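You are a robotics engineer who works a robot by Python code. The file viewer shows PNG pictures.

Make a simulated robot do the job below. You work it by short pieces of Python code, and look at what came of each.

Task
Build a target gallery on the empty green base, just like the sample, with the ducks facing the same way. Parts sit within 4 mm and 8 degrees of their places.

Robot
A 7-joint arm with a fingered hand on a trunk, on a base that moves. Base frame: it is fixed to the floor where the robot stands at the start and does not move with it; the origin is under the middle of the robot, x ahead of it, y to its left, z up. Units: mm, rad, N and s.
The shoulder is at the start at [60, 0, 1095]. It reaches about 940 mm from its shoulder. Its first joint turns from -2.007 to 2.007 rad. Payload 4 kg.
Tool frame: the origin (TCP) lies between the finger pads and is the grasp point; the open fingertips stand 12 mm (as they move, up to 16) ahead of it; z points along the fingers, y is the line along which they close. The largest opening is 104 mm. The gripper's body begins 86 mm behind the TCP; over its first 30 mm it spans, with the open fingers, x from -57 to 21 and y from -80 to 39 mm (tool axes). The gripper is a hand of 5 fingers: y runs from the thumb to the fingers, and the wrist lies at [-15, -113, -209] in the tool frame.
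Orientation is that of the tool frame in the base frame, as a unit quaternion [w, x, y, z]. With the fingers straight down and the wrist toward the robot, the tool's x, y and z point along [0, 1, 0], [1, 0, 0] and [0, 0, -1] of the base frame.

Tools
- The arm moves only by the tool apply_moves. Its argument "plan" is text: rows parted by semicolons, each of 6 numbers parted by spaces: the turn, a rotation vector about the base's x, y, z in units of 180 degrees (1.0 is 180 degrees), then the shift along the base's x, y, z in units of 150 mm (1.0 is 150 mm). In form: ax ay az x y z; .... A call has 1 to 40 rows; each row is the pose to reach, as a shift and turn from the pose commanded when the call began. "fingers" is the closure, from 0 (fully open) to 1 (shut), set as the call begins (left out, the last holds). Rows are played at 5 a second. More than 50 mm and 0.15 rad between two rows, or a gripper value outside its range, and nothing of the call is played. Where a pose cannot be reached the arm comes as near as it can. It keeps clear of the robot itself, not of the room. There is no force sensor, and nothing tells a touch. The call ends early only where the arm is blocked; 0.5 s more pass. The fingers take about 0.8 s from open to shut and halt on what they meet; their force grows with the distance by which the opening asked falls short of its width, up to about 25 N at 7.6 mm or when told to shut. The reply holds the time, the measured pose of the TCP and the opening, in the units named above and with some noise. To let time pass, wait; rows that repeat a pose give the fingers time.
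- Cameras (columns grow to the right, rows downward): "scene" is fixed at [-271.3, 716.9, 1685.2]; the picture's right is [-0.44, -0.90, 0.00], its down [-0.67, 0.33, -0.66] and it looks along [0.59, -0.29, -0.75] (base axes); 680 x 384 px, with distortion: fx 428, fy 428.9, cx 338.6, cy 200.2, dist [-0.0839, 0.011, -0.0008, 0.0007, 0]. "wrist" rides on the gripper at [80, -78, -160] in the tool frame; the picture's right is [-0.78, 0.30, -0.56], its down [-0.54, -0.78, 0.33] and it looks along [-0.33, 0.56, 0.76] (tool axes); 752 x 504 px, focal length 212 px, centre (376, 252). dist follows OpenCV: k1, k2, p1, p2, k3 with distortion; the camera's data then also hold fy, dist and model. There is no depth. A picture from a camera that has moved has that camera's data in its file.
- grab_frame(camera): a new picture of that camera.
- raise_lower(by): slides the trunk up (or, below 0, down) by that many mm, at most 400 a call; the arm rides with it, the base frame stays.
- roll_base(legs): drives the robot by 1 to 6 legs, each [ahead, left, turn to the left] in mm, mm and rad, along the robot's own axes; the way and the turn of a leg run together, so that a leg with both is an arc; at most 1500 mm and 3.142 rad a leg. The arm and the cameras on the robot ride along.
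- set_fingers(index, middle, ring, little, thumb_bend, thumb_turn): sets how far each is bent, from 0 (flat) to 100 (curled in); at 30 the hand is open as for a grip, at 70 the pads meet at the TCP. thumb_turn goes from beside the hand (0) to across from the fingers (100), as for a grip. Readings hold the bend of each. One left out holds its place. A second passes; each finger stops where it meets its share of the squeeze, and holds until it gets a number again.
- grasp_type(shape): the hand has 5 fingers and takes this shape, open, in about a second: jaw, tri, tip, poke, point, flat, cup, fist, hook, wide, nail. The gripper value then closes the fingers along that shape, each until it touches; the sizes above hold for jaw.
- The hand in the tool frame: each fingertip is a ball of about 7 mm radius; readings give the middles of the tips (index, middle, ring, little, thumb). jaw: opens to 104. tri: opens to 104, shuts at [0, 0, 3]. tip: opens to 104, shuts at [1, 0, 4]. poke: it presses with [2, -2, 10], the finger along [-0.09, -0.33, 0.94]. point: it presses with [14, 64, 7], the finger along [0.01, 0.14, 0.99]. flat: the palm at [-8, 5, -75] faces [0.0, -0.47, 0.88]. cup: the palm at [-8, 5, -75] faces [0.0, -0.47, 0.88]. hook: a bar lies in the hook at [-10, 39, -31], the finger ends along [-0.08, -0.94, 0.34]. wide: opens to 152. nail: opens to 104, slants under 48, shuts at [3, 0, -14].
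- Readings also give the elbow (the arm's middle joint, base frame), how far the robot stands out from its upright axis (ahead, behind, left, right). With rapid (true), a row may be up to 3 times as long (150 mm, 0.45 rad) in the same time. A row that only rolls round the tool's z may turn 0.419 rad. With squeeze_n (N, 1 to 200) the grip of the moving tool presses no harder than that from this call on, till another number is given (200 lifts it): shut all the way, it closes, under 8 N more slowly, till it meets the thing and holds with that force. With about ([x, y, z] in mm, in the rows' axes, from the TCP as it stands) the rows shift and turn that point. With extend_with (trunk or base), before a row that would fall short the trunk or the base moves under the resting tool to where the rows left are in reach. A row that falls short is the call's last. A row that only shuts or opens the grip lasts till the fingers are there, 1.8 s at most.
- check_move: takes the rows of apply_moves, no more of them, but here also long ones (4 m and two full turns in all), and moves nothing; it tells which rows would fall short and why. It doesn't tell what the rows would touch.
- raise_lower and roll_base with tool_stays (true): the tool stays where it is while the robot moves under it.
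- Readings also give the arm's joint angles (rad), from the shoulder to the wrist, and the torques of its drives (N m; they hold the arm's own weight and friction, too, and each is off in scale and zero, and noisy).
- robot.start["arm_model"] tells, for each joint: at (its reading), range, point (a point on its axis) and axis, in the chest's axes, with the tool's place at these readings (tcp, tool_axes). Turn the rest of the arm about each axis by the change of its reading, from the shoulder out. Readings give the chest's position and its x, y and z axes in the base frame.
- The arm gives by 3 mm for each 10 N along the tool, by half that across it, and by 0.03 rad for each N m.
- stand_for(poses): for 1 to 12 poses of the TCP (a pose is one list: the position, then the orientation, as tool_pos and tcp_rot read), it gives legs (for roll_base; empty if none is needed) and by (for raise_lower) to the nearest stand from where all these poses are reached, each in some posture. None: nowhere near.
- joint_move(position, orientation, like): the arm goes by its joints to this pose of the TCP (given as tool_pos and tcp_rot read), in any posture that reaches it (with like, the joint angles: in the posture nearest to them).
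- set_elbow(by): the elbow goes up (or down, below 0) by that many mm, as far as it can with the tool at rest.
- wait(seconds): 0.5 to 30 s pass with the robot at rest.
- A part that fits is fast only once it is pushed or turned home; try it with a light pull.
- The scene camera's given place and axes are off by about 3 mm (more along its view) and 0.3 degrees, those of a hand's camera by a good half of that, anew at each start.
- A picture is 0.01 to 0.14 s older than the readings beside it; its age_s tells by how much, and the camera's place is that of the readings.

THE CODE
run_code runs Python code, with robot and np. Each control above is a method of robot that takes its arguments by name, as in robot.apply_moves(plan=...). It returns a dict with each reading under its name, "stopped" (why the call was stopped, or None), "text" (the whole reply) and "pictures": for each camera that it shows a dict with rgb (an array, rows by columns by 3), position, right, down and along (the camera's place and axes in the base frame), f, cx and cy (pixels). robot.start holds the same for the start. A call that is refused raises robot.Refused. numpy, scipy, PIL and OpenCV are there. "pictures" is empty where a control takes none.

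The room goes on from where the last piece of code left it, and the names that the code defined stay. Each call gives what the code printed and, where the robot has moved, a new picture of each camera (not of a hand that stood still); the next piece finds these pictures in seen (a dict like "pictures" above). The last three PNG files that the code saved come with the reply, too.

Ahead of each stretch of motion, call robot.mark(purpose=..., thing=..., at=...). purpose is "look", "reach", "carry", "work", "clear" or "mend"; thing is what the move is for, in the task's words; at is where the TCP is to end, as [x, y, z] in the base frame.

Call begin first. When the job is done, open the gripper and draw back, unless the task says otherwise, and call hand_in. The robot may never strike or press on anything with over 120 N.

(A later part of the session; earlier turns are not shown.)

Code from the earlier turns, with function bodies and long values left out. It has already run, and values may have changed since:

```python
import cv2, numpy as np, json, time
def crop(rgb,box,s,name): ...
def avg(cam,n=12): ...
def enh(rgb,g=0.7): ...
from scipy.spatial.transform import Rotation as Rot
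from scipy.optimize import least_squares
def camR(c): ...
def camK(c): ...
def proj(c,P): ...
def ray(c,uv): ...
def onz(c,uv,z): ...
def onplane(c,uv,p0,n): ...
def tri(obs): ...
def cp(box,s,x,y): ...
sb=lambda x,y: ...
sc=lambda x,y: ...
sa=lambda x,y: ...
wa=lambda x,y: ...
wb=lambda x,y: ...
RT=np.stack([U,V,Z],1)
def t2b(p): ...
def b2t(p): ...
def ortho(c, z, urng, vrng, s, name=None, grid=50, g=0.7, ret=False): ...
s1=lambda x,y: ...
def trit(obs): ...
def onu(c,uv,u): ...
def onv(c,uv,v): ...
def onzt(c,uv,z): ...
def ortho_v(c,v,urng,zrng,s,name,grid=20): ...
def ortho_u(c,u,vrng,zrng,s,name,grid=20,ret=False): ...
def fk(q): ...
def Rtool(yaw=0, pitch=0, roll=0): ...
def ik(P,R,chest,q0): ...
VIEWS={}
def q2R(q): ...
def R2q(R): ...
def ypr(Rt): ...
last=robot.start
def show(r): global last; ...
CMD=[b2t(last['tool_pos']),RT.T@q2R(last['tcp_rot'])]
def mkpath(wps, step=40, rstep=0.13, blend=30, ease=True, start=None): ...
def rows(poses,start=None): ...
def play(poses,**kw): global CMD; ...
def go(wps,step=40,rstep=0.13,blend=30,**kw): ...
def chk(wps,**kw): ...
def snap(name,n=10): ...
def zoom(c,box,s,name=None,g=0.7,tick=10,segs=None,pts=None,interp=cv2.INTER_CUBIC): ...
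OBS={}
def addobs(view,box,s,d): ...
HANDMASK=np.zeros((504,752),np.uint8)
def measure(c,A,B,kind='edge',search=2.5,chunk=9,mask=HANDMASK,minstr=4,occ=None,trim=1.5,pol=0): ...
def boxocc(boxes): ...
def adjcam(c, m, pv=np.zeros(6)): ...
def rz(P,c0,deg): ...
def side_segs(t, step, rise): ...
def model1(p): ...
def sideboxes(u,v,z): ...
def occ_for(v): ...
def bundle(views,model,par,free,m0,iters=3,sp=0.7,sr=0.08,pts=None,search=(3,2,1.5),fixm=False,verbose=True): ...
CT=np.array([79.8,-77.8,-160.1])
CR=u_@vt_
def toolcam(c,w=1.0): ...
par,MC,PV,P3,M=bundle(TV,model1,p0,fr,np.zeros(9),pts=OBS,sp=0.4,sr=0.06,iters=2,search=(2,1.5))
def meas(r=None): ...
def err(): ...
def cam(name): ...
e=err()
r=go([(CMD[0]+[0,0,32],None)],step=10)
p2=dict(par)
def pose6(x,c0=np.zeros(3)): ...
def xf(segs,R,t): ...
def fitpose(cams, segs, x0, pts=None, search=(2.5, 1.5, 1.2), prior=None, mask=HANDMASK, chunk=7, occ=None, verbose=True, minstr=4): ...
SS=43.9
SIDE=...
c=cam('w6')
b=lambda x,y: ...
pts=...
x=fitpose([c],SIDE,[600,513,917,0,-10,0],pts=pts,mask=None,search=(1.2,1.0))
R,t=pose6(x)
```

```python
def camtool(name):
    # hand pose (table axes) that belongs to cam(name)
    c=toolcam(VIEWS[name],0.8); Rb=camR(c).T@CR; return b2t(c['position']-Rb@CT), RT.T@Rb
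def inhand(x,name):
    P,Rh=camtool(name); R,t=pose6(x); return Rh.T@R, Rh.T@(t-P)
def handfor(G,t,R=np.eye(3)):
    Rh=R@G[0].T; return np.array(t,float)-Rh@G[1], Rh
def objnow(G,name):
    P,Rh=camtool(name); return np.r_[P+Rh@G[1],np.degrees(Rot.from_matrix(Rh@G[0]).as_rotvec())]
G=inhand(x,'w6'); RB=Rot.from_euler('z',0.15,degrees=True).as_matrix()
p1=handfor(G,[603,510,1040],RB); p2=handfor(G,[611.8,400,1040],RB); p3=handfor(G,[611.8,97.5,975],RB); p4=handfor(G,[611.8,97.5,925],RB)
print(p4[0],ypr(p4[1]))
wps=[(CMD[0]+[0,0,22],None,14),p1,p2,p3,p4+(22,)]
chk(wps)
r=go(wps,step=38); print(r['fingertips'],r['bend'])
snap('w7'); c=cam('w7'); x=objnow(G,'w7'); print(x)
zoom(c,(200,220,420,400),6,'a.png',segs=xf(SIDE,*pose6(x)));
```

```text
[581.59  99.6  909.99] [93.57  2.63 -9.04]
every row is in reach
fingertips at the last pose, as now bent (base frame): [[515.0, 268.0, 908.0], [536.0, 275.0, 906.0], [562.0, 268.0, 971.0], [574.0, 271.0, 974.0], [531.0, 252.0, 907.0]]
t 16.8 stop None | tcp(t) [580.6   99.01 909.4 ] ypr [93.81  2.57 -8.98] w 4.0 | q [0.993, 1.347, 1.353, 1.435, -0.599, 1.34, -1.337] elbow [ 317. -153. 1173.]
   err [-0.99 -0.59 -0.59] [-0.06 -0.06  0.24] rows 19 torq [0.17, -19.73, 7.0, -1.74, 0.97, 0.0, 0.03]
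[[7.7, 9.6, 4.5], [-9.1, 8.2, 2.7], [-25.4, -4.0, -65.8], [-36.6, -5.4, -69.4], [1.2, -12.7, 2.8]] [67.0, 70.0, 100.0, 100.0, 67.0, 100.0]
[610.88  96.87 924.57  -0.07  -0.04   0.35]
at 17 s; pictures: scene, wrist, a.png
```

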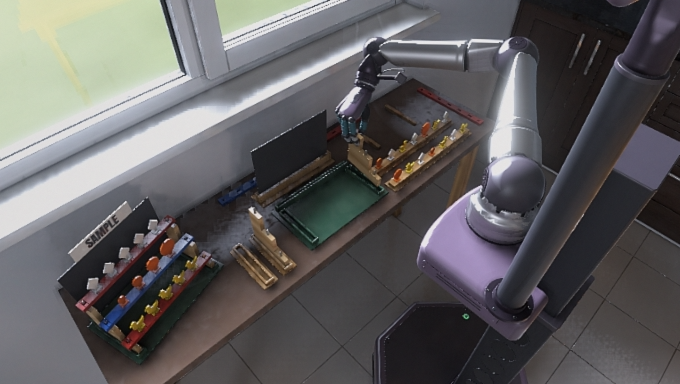

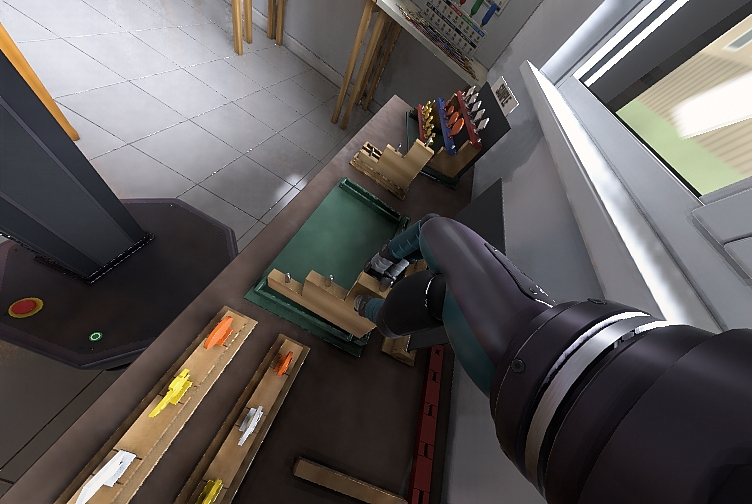

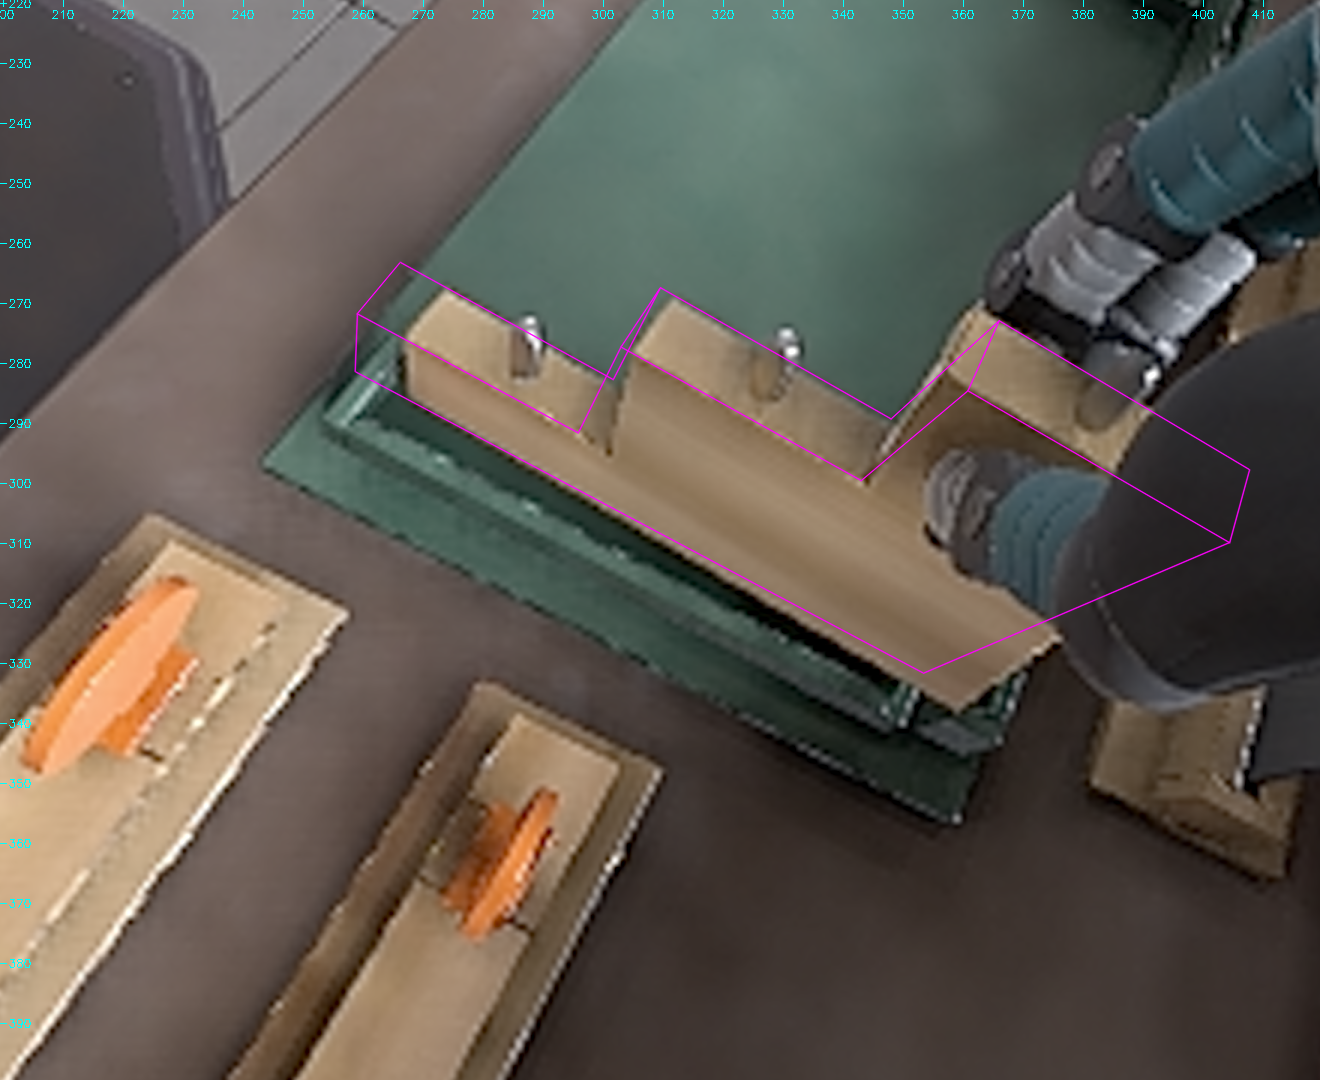

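```python
pts=[(0,[-3*SS,6,-90.2],b(447,288)),(0,[-3*SS,-6,-90.2],b(405,335)),(0,[-3*SS,-6,-121],b(408,398)),(0,[-2*SS,6,-45.1],b(672,296)),(0,[-2*SS,-6,-45.1],b(632,352)),(0,[-SS,6,0],b(980,303)),(0,[-SS,-6,0],b(945,365)),(0,[-SS,-6,-45.1],b(866,480)),(0,[-2*SS,-6,-90.2],b(610,458)),(0,[0,-6,-121],b(958,712))]
x=fitpose([c],SIDE,x,pts=pts,mask=None,search=(1.2,1.0))
R,t=pose6(x); print('front bottom',R@[-3*SS,0,-121]+t,'back bottom',R@[0,0,-121]+t)
G7=inhand(x,'w7')
for g in (G,G7):
    print([ (g[0].T@(np.array(p)-g[1])).round(1).tolist() for p in np.array(last['fingertips'])[[0,1,4]]], np.degrees(Rot.from_matrix(Rtool(90)@g[0]).as_rotvec()))
def rect(u0,u1,v0,v1,z,col=(255,255,0)): return [([u0,v0,z],[u1,v0,z],col),([u1,v0,z],[u1,v1,z],col),([u1,v1,z],[u0,v1,z],col),([u0,v1,z],[u0,v0,z],col)]
BASE=rect(467,643,75.4,375.4,764)+rect(479.5,612.3,91,104,780)+rect(475.5,616.3,86,109,780)
zoom(c,(235,255,395,365),9,'a.png',segs=xf(SIDE,R,t)+BASE,g=0.55); zoom(c,(235,255,395,365),9,'b.png',g=0.5);
```

```text
fit [607.    95.7  927.3   -1.55  -6.49  -3.28] sd [0.22 0.35 0.64 0.12 0.15 0.12] n [59] rms 0.7
front bottom [489.93  99.38 792.14] back bottom [620.57  92.06 807.12]
[[-39.1, 11.4, -17.8], [-22.2, 11.1, -18.7], [-31.1, -10.5, -18.2]] [-2.36 -9.11 -3.62]
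[[-38.0, 10.7, -16.1], [-21.3, 11.5, -18.9], [-28.8, -10.6, -18.0]] [ -3.76 -15.58  -7.25]
at 17 s; pictures: a.png, b.png
```

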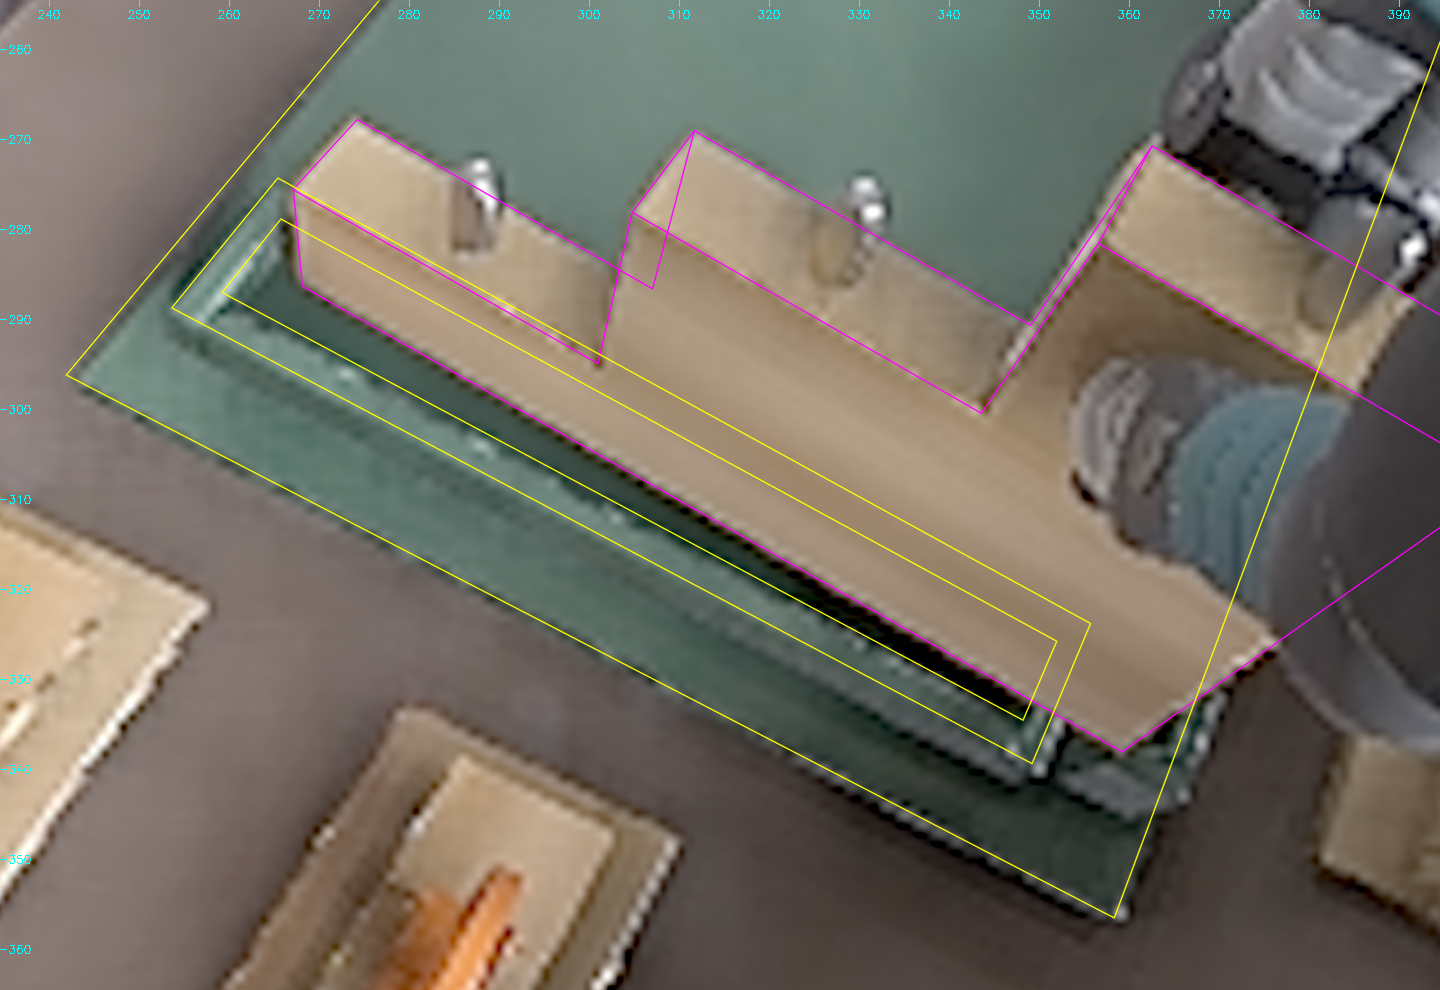

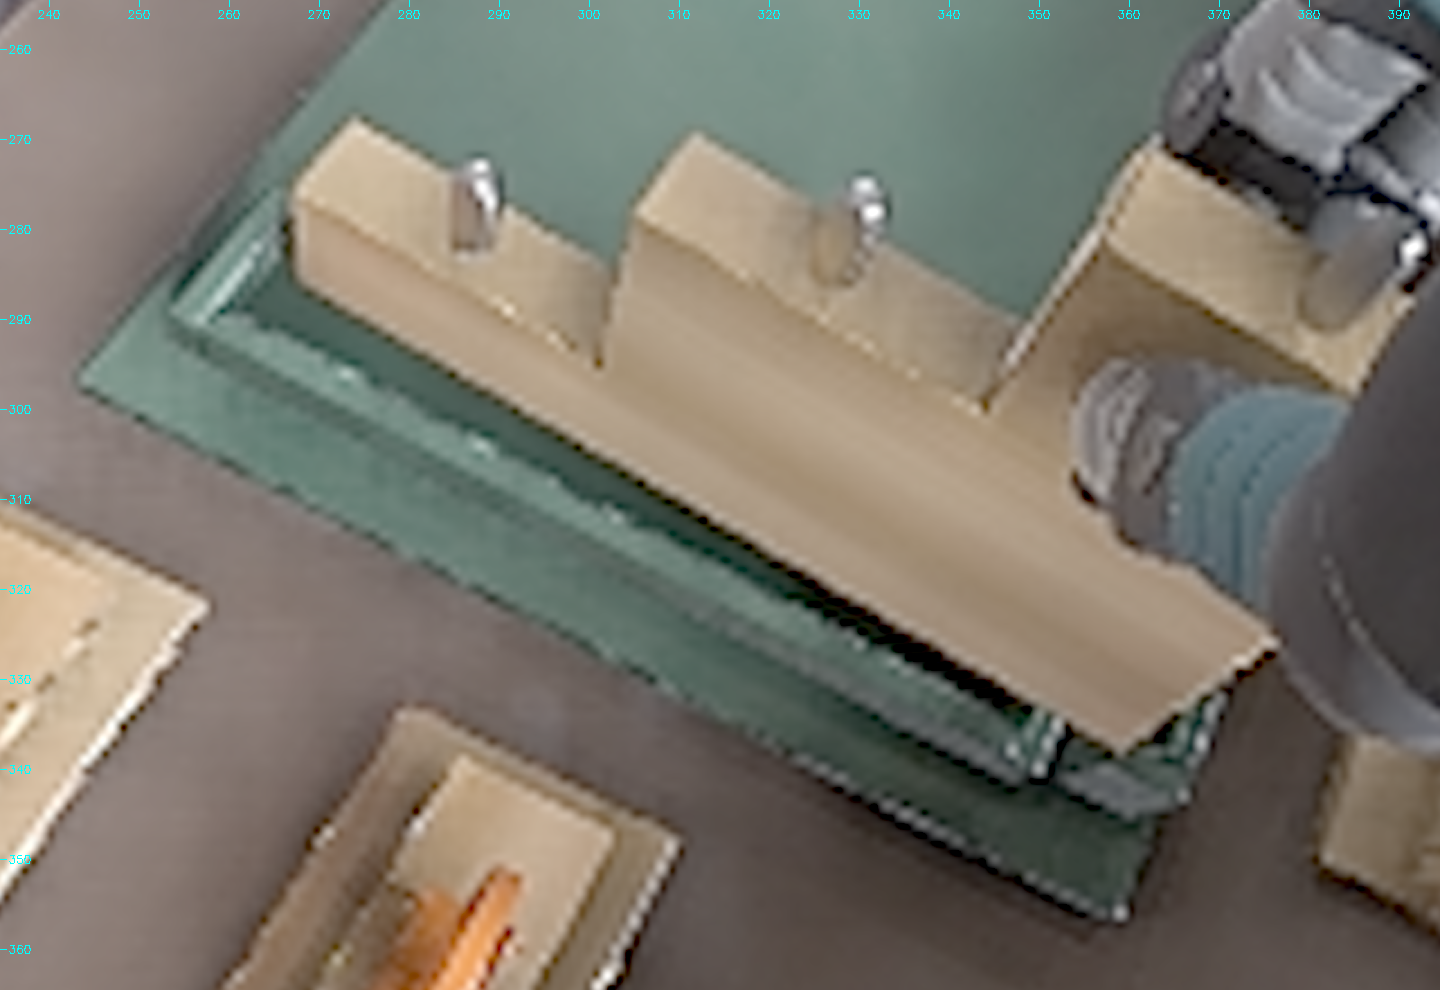

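```python
def hullmask(c,pts,base=HANDMASK,grow=3):
    m=base.copy(); uv=proj(c,t2b(np.array(pts,float))); h=cv2.convexHull(uv.astype(np.float32)).astype(np.int32)
    mm=np.zeros_like(m); cv2.fillPoly(mm,[h],1); mm=cv2.dilate(mm,np.ones((2*grow+1,2*grow+1),np.uint8)); return m|mm
def segpts(segs): return [p for s in segs for p in s[:2]]
PS=dict(par); PS.update(ku=479,ku2=553.8,kW=22,kv=58.3,kL=390,kz=763,ky=0.1)
def model2(p):
    S=model1(p)[:18]
    for ku in (p['ku'],p['ku2']):
        c0=[ku,p['kv'],p['kz']];W=p['kW'];L=p['kL']
        for a,b in [((-W,0),(W,0)),((-W,0),(-W,-L)),((W,0),(W,-L)),((-W,-L),(W,-L))]: S.append((rz([*a,0],c0,p['ky']),rz([*b,0],c0,p['ky']),'chroma'))
    return S
def model3(p): return model2(p)+model1(p)[18+len(side_segs(12,44,45)):]
OCC=[([426,-445,720],[817,935,758]),([-210,-150,0],[350,410,330]),([700,108,760],[712,372,945]),([476,342,760],[640,365,779]),([476,86,760],[640,109,779]),([466,-322,760],[492,50,776]),([541,-322,760],[567,50,776]),([475,-322,760],[483,50,815]),([550,-322,760],[558,50,815])]
def occ_for(v):
    return boxocc(OCC+([([-280,-280,0],[280,280,330])] if v=='w0' else [])+sideboxes(599.8,453,885)+(sideboxes(599.8,513,885) if v in('w0','w1','w2','w3','w4') else []))
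VIEWS['w7']['mask']=hullmask(c,segpts(xf(SIDE,R,t)))
_measure=measure
def measure(c,A,B,kind='edge',mask='auto',**kw):
    if isinstance(mask,str): mask=c.get('mask',HANDMASK)
    return _measure(c,A,B,kind,mask=mask,**kw)
TV={v:toolcam(VIEWS[v],0.8) for v in ('w0','w1','w2','w3','w4','w7')}
fr=['fu','fv','fp','fy','tu','tz','ty','bu','bv','bz','by','bL','Ru','Rv','Rz','Ry','st','ss','sr','Rr','ku','ku2','kW','kv','kL','kz','ky']
par2,MC2,PV,P3,M=bundle(TV,model3,PS,fr,MC,pts={k:v for k,v in OBS.items() if k[0] in 'RB'},sp=0.5,sr=0.07,iters=2,search=(2.2,1.5))
zoom(adjcam(TV['w7'],MC2,PV['w7']),(100,160,420,504),4,'a.png',segs=[s[:2] for s in model3(par2)[15:]],g=0.55);
```

```text
m [ 0.56  0.02  0.17 -0.01 -0.02  0.05 -0.33 -0.58 -0.39] cost 276.70944093837187
{'fu': 121.07, 'fv': -59.15, 'fp': 332.46, 'fy': 0.09, 'tu': 425.13, 'tz': 759.2, 'ty': 0.17, 'bu': 555.08, 'bv': 226.0, 'bz': 763.43, 'by': 0.2, 'bL': 150.48, 'Ru': 600.39, 'Rv': 454.07, 'Rz': 883.35, 'Ry': 0.85, 'st': 13.08, 'ss': 44.0, 'sr': 44.91, 'Rr': 0.67, 'ku': 477.2, 'ku2': 552.03, 'kW': 22.02, 'kv': 60.21, 'kL': 394.05, 'kz': 761.45, 'ky': 0.12}
w0 [ 0.56  0.18  0.31 -0.01  0.01  0.04] 178
w1 [-0.34 -0.57  0.15 -0.02  0.09  0.11] 190
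w2 [-0.61  0.25 -0.99  0.02 -0.16 -0.06] 202
w3 [ 0.17  0.08  0.22  0.01  0.04 -0.02] 209
w4 [ 0.58  0.    0.53 -0.02  0.05  0.05] 216
w7 [-0.36  0.06 -0.14 -0.05  0.04 -0.14] 291
[0.58, 0.46, 0.44, 0.52, 0.67, 0.46, 0.71, 0.34, 0.78, 0.55]
at 17 s; pictures: a.png
```

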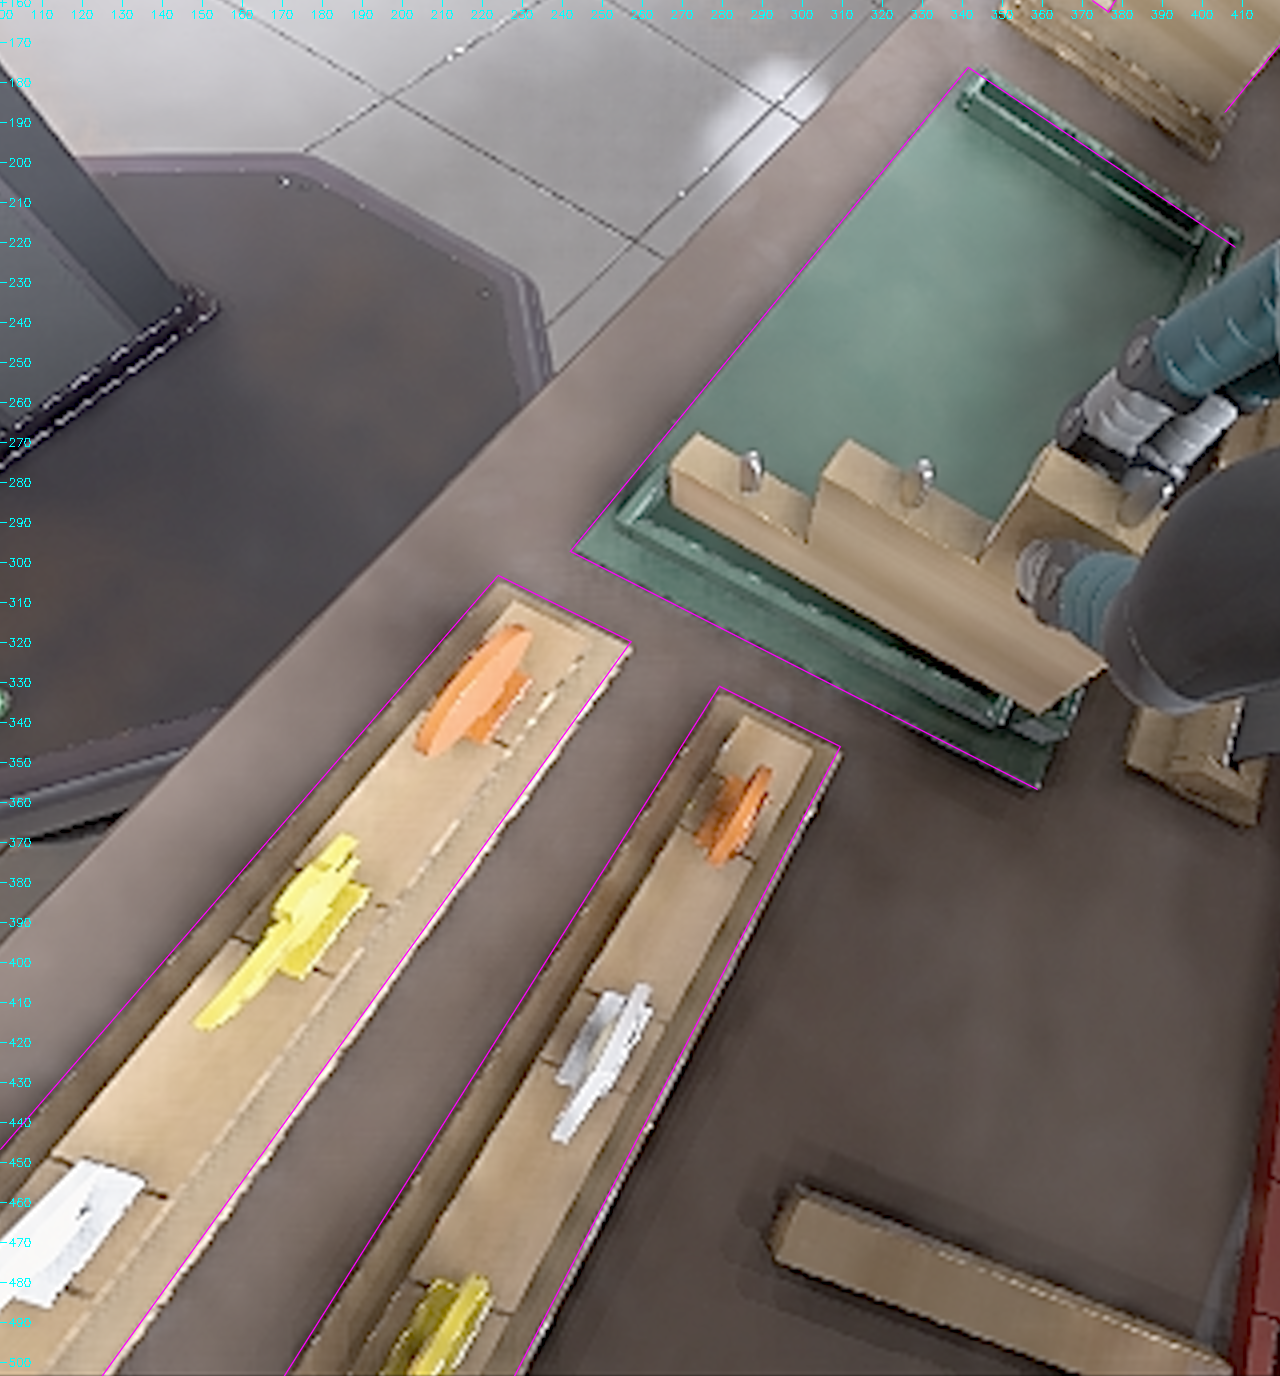

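```python
def model3(p):
    S=[(s[0],s[1],'edge' if s[2]=='chroma' else s[2]) for s in model2(p)]
    return S+model1(p)[18+len(side_segs(12,44,45)):]
PS.update(ku=478.5,ku2=553.5,kv=58.5,kL=391)
par2,MC2,PV,P3,M=bundle(TV,model3,PS,[k for k in fr if k not in('st',)],MC,pts={k:v for k,v in OBS.items() if k[0] in 'RBK'},sp=0.5,sr=0.07,iters=2,search=(1.8,1.2))
zoom(adjcam(TV['w7'],MC2,PV['w7']),(150,240,400,440),6,'a.png',segs=[s[:2] for s in model3(par2)[15:]],g=0.55)
zoom(adjcam(TV['w4'],MC2,PV['w4']),(60,260,400,504),5,'b.png',segs=[s[:2] for s in model3(par2)[15:]]+rect(479.5,612.3,346.7,359.7,780),g=0.55);
```

```text
m [ 0.5   0.38 -0.56 -0.01 -0.05  0.04  0.09 -0.53 -0.3 ] cost 220.57144407589732
{'fu': 120.9, 'fv': -59.07, 'fp': 332.2, 'fy': 0.12, 'tu': 424.64, 'tz': 757.86, 'ty': 0.18, 'bu': 555.97, 'bv': 226.13, 'bz': 763.55, 'by': 0.26, 'bL': 149.72, 'Ru': 599.87, 'Rv': 453.71, 'Rz': 883.76, 'Ry': 0.55, 'ss': 43.9, 'sr': 44.91, 'Rr': 0.39, 'ku': 478.67, 'ku2': 553.78, 'kW': 22.28, 'kv': 58.57, 'kL': 389.55, 'kz': 762.19, 'ky': 0.18}
w0 [ 0.58 -0.36 -0.2  -0.01  0.03 -0.01] 198
w1 [-0.64 -0.15  0.22 -0.03  0.08  0.06] 191
w2 [-0.55  0.59 -1.08  0.   -0.14 -0.05] 202
w3 [ 0.19 -0.15  0.11  0.03  0.05  0.01] 197
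w4 [ 0.57 -0.18  0.47 -0.01  0.06  0.08] 204
w7 [-0.14  0.25  0.56 -0.04  0.04 -0.1 ] 290
[0.5, 0.48, 0.51, 0.47, 0.54, 0.5, 0.61, 0.38, 0.64, 0.53]
at 17 s; pictures: a.png, b.png
```

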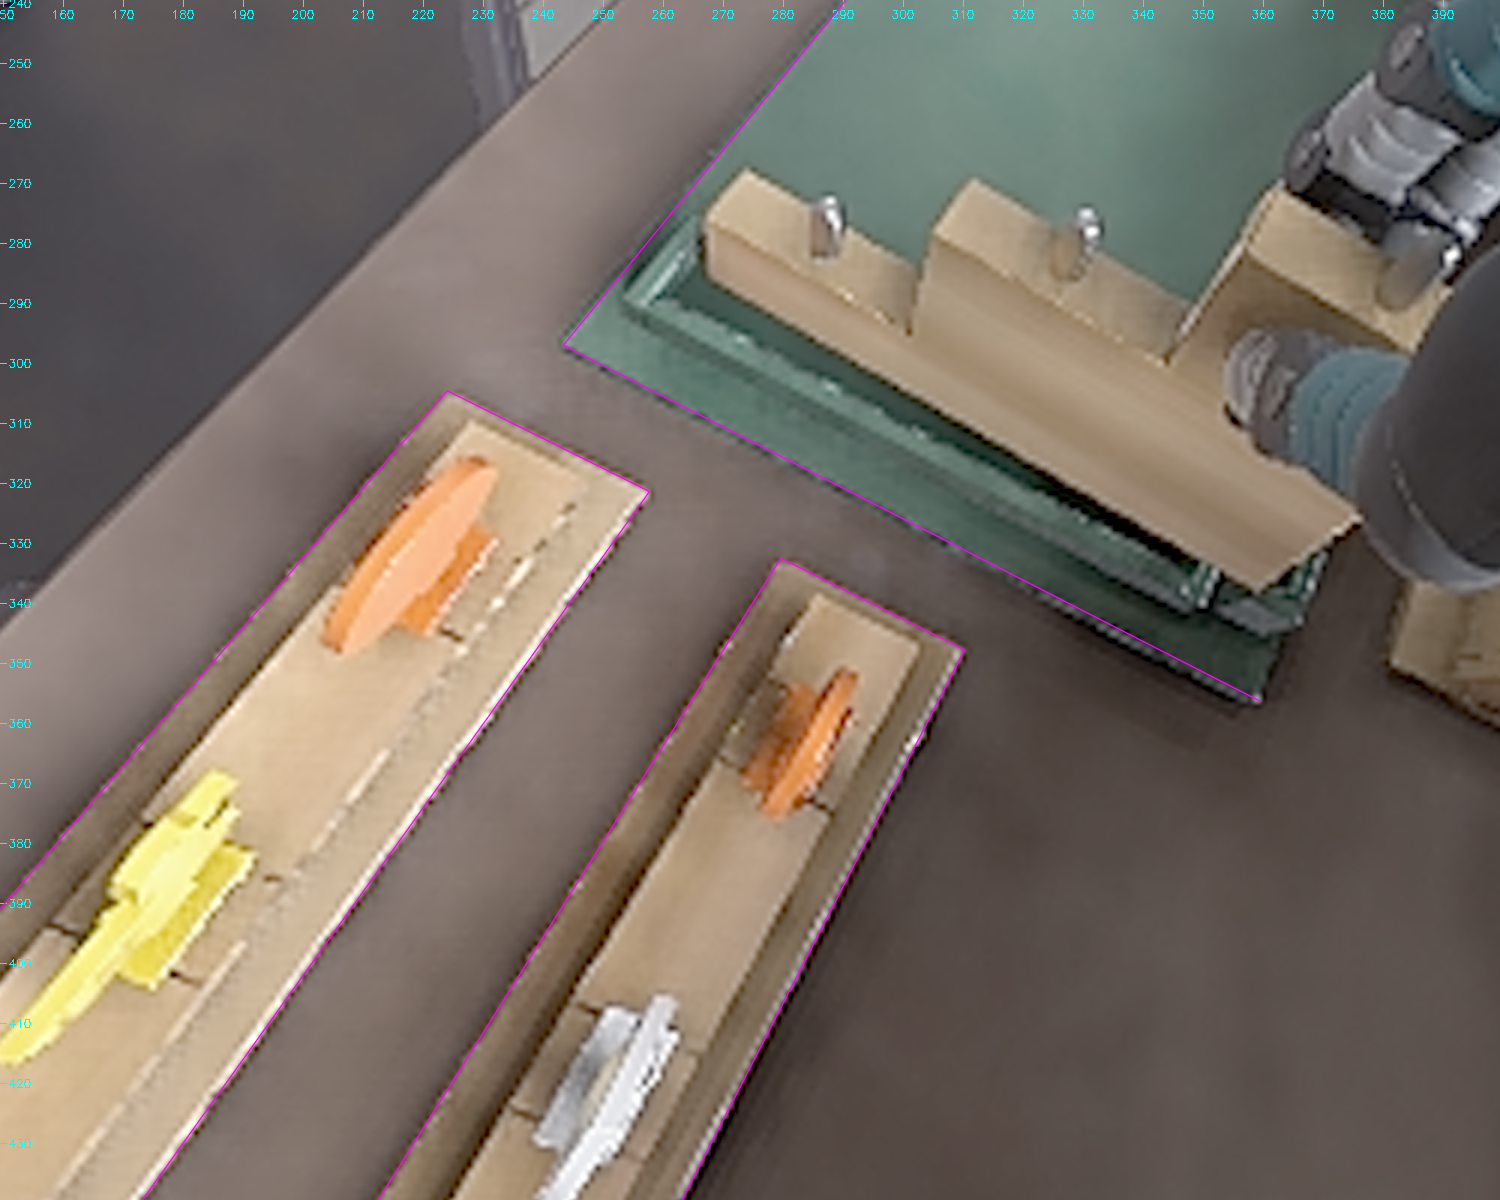

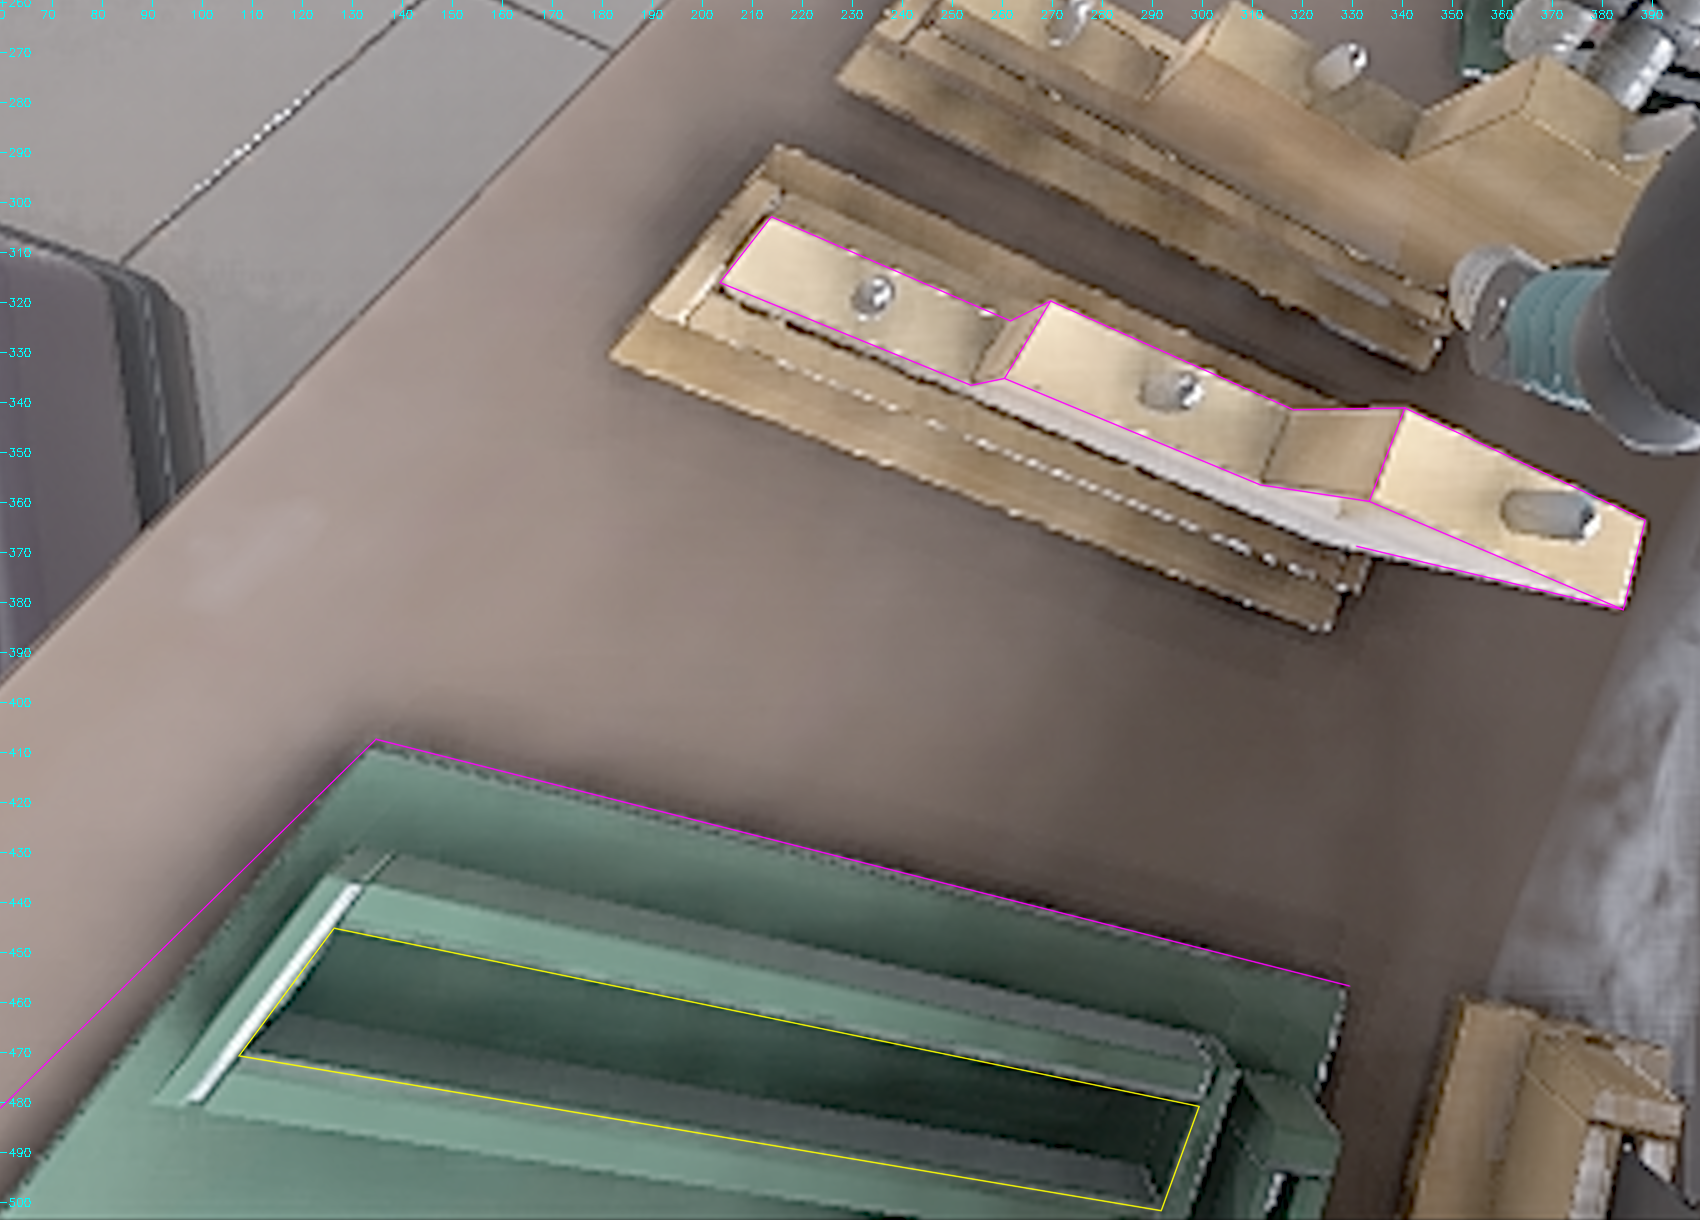

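```python
MC=MC2.copy(); STATIC=[(s[0],s[1],'edge' if s[2]=='chroma' else s[2]) for s in model2(par2)]
EXTRA_OCC=sideboxes(599.8,453,885)
PVS={}
def localize(name,search=(1.8,1.2),verbose=True,static=None):
    c0=toolcam(VIEWS[name],0.8); pv=np.zeros(6); oc=boxocc(OCC+EXTRA_OCC); S=static or STATIC
    A=np.array([s[0] for s in S]);B=np.array([s[1] for s in S])
    for sr in search:
        c=adjcam(c0,MC,pv); L=[]
        for i,s in enumerate(S): L+=[(i,)+m for m in measure(c,s[0],s[1],s[2],search=sr,occ=oc,chunk=18 if s[2]=='ridge' else 12)]
        i,t,q,n=[np.array([l[k] for l in L]) for k in range(4)]
        def f(pv):
            e=((proj(adjcam(c0,MC,pv),t2b(A[i]+t[:,None]*(B[i]-A[i])))-q)*n).sum(1)/0.35
            return np.r_[0.5*np.sign(e)*np.sqrt(2*np.log1p(e*e/2)),pv[:3]/0.5,pv[3:]/0.07]
        s=least_squares(f,pv); pv=s.x
    PVS[name]=pv
    if verbose: print('loc',name,b2t(pv[:3]),b2t(pv[3:]),len(i))
    return cam(name)
def cam(name): return adjcam(toolcam(VIEWS[name],0.8),MC,PVS.get(name,np.zeros(6)))
def camtool(name):
    c=adjcam(toolcam(VIEWS[name],0.8),np.zeros(9),PVS.get(name,np.zeros(6))); Rb=camR(c).T@CR; return b2t(c['position']-Rb@CT), RT.T@Rb
def correct(x,t,R=np.eye(3)):
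    # commanded pose that takes the held thing from pose x to (R,t)
    R0,t0=pose6(x); D=R@R0.T; return np.array(t,float)+D@(CMD[0]-t0), D@CMD[1]
c=localize('w7'); x=fitpose([c],SIDE,x,mask=None,search=(1.2,1.0)); G=inhand(x,'w7')
RB=Rot.from_euler('z',0.2,degrees=True).as_matrix()
tgt=correct(x,[612.3,98.0,906],RB); print(tgt[0],ypr(tgt[1]))
r=go([tgt],step=8,rstep=0.04); print(r['fingertips'],r['bend'])
snap('w8'); x=objnow(G,'w8'); print('pred',x); VIEWS['w8']['mask']=hullmask(cam('w8'),segpts(xf(SIDE,*pose6(x))),grow=6); c=localize('w8')
x=fitpose([c],SIDE,objnow(G,'w8'),mask=None,search=(2.5,1.5,1.0)); R,t=pose6(x); print('front bottom',R@[-3*SS,0,-121]+t,'back bottom',R@[0,0,-121]+t)
SLOTR=rect(479.8,612.6,91.3,104.3,780)
zoom(c,(245,255,405,365),9,'a.png',segs=xf(SIDE,R,t)+SLOTR,g=0.55); zoom(c,(245,255,405,365),9,'b.png',g=0.5);
```

```text
loc w7 [-0.12  0.18  0.32] [-0.02  0.04 -0.09] 222
fit [606.76  96.14 927.21  -1.54  -6.51  -3.33] sd [0.26 0.4  0.72 0.13 0.19 0.13] n [59] rms 0.62
[585.16 100.26 891.83] [ 96.7    4.74 -15.4 ]
t 18.4 stop None | tcp(t) [583.66  99.13 894.9 ] ypr [ 96.82   4.67 -15.48] w 3.2 | q [0.899, 1.41, 1.309, 1.288, -0.567, 1.478, -1.375] elbow [ 345. -138. 1155.]
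   err [-1.5  -1.13  3.07] [-0.07  0.07  0.12] rows 5 torq [0.27, -20.44, 6.7, -1.48, 1.07, 0.29, -0.02]
[[12.6, 7.9, 4.3], [-11.5, 8.9, 2.2], [-25.4, -4.0, -65.8], [-36.6, -5.4, -69.4], [4.3, -13.0, 2.9]] [68.0, 70.0, 100.0, 100.0, 67.0, 100.0]
pred [612.11  97.75 908.75   0.04   0.1    0.22]
loc w8 [ 0.37  0.   -0.97] [ 0.1   0.08 -0.  ] 183
fit [610.72  99.87 900.17   0.63  -0.83  -0.8 ] sd [0.19 0.76 1.37 0.42 0.24 0.39] n [31] rms 0.95
front bottom [480.81 103.02 777.3 ] back bottom [612.48 101.18 779.19]
at 18 s; pictures: scene, wrist, a.png, b.png
```

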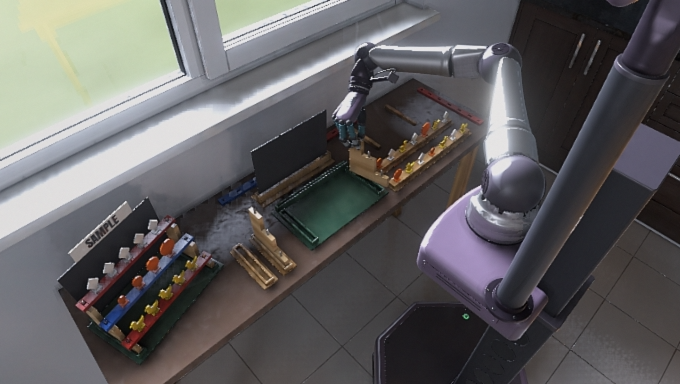

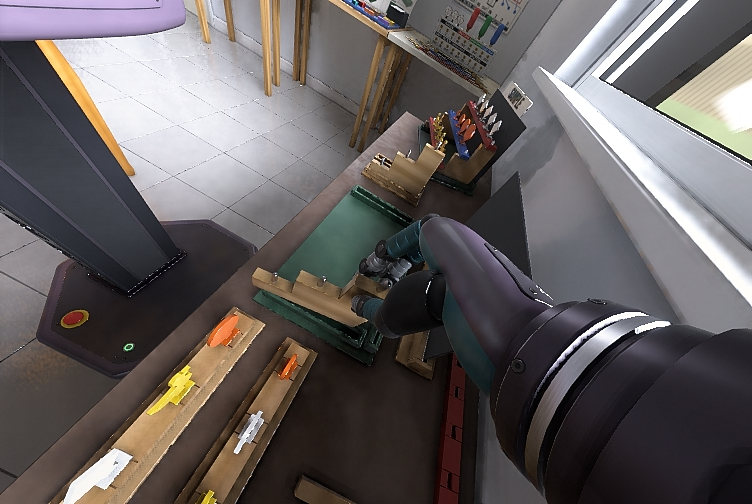

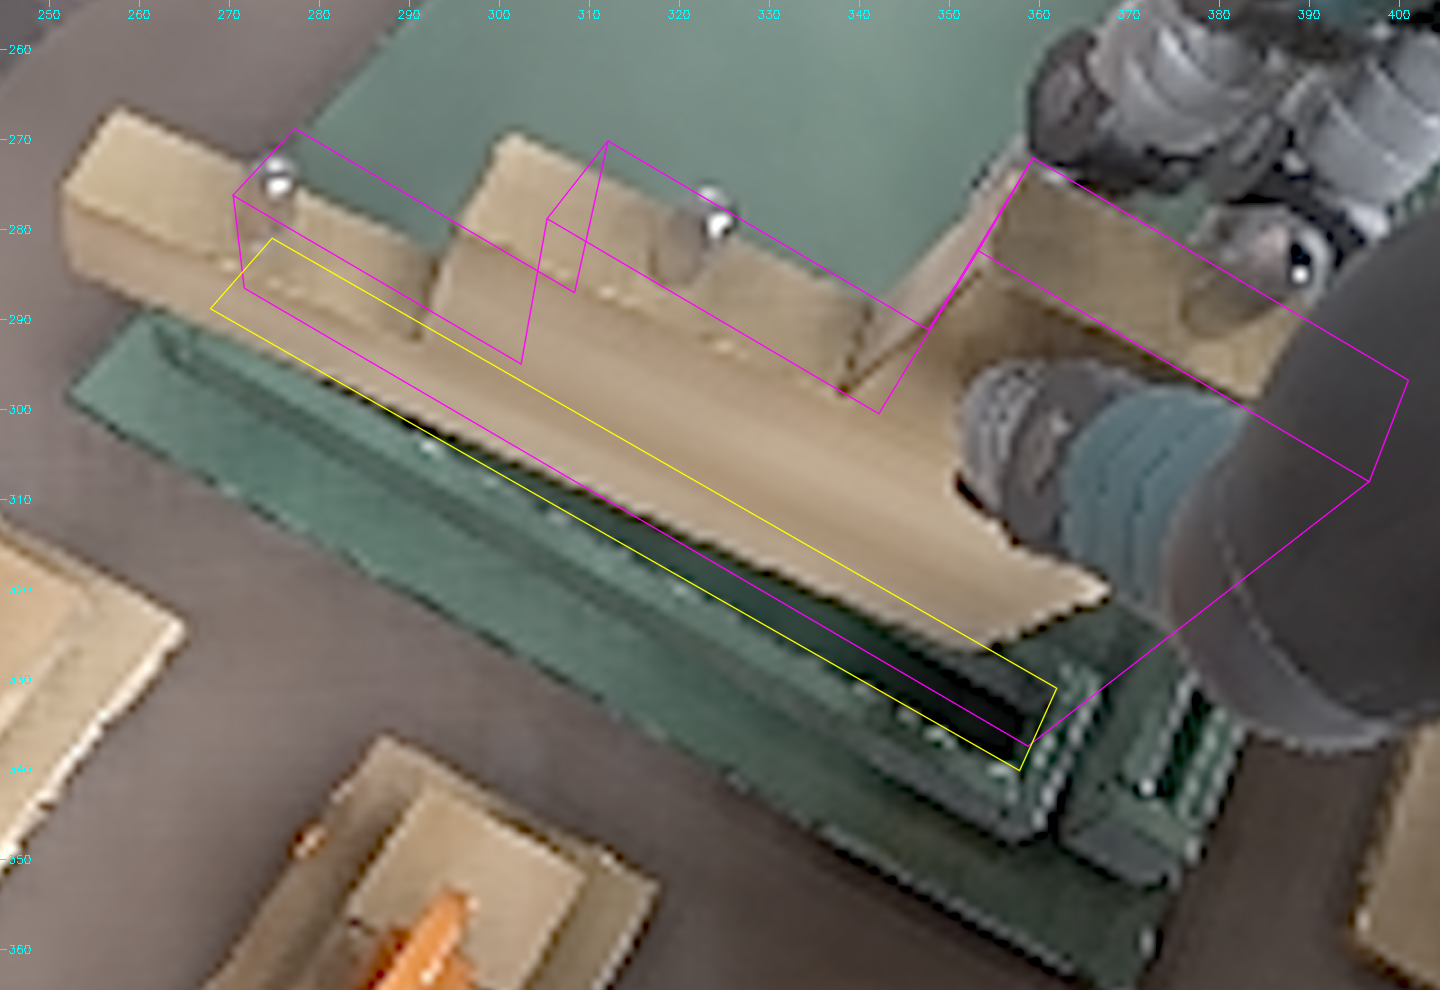

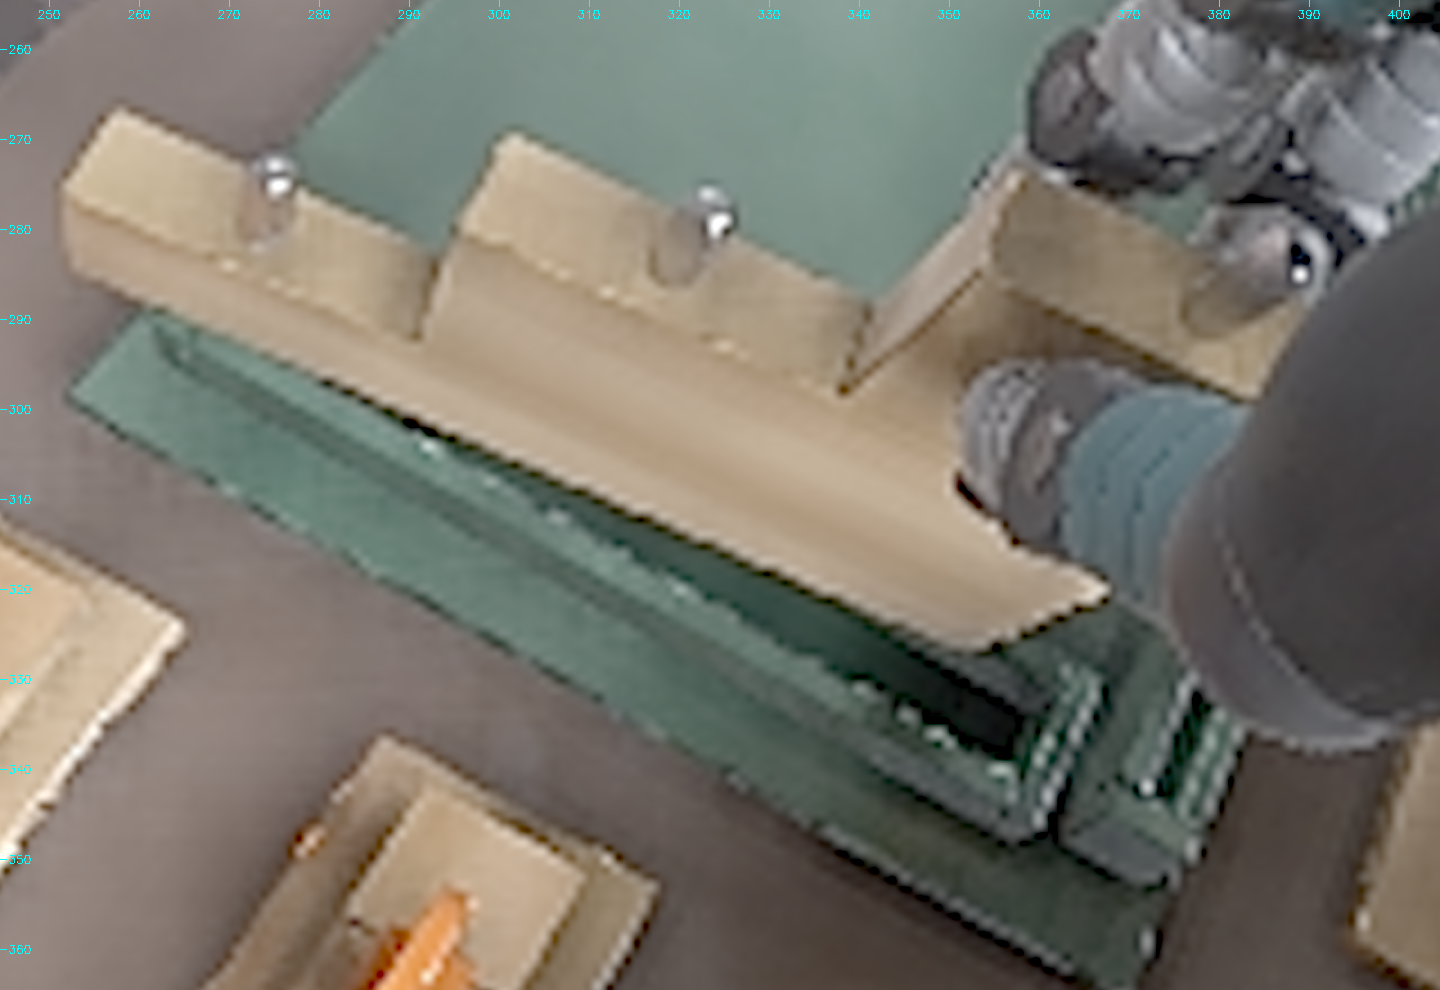

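```python
b=lambda x,y:cp((245,255),9,x,y)
pts=[(0,[-3*SS,6,-90.2],b(118,107)),(0,[-3*SS,-6,-90.2],b(60,185)),(0,[-3*SS,-6,-121],b(70,272)),(0,[-2*SS,6,-45.1],b(512,131)),(0,[-2*SS,-6,-45.1],b(458,222)),(0,[-SS,6,0],b(1028,160)),(0,[-SS,-6,0],b(985,270)),(0,[-SS,-6,-45.1],b(842,392)),(0,[-2*SS,-6,-90.2],b(420,340)),(0,[0,-6,-121],b(965,655))]
x=fitpose([c],SIDE,objnow(G,'w8'),pts=pts,mask=None,search=(1.2,1.0))
R,t=pose6(x); print('front bottom',R@[-3*SS,0,-121]+t,'back bottom',R@[0,0,-121]+t)
g=inhand(x,'w8'); print([ (g[0].T@(np.array(p)-g[1])).round(1).tolist() for p in np.array(last['fingertips'])[[0,1,4]]], np.degrees(Rot.from_matrix(Rtool(90)@g[0]).as_rotvec()))
print(VIEWS['w8']['std'], np.abs(avg('wrist')['f32']-VIEWS['w8']['f32'])[260:340,250:400].mean(),np.abs(seen['wrist']['rgb']-VIEWS['w8']['f32'])[260:340,250:400].mean())
zoom(c,(245,255,405,365),9,'a.png',segs=xf(SIDE,R,t)+SLOTR,g=0.55); zoom(avg('scene'),(325,105,405,205),11,'b.png');
```

```text
fit [609.98  99.45 905.58   3.79   6.     8.33] sd [0.14 0.38 0.71 0.12 0.16 0.1 ] n [63] rms 0.71
front bottom [467.22  87.   798.57] back bottom [596.81 106.48 785.51]
[[-37.3, 11.1, -16.6], [-13.1, 11.6, -18.6], [-29.3, -10.0, -16.9]] [-0.84 -9.75  1.17]
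3.7325351 0.28956294 1.1676944
at 18 s; pictures: a.png, b.png
```

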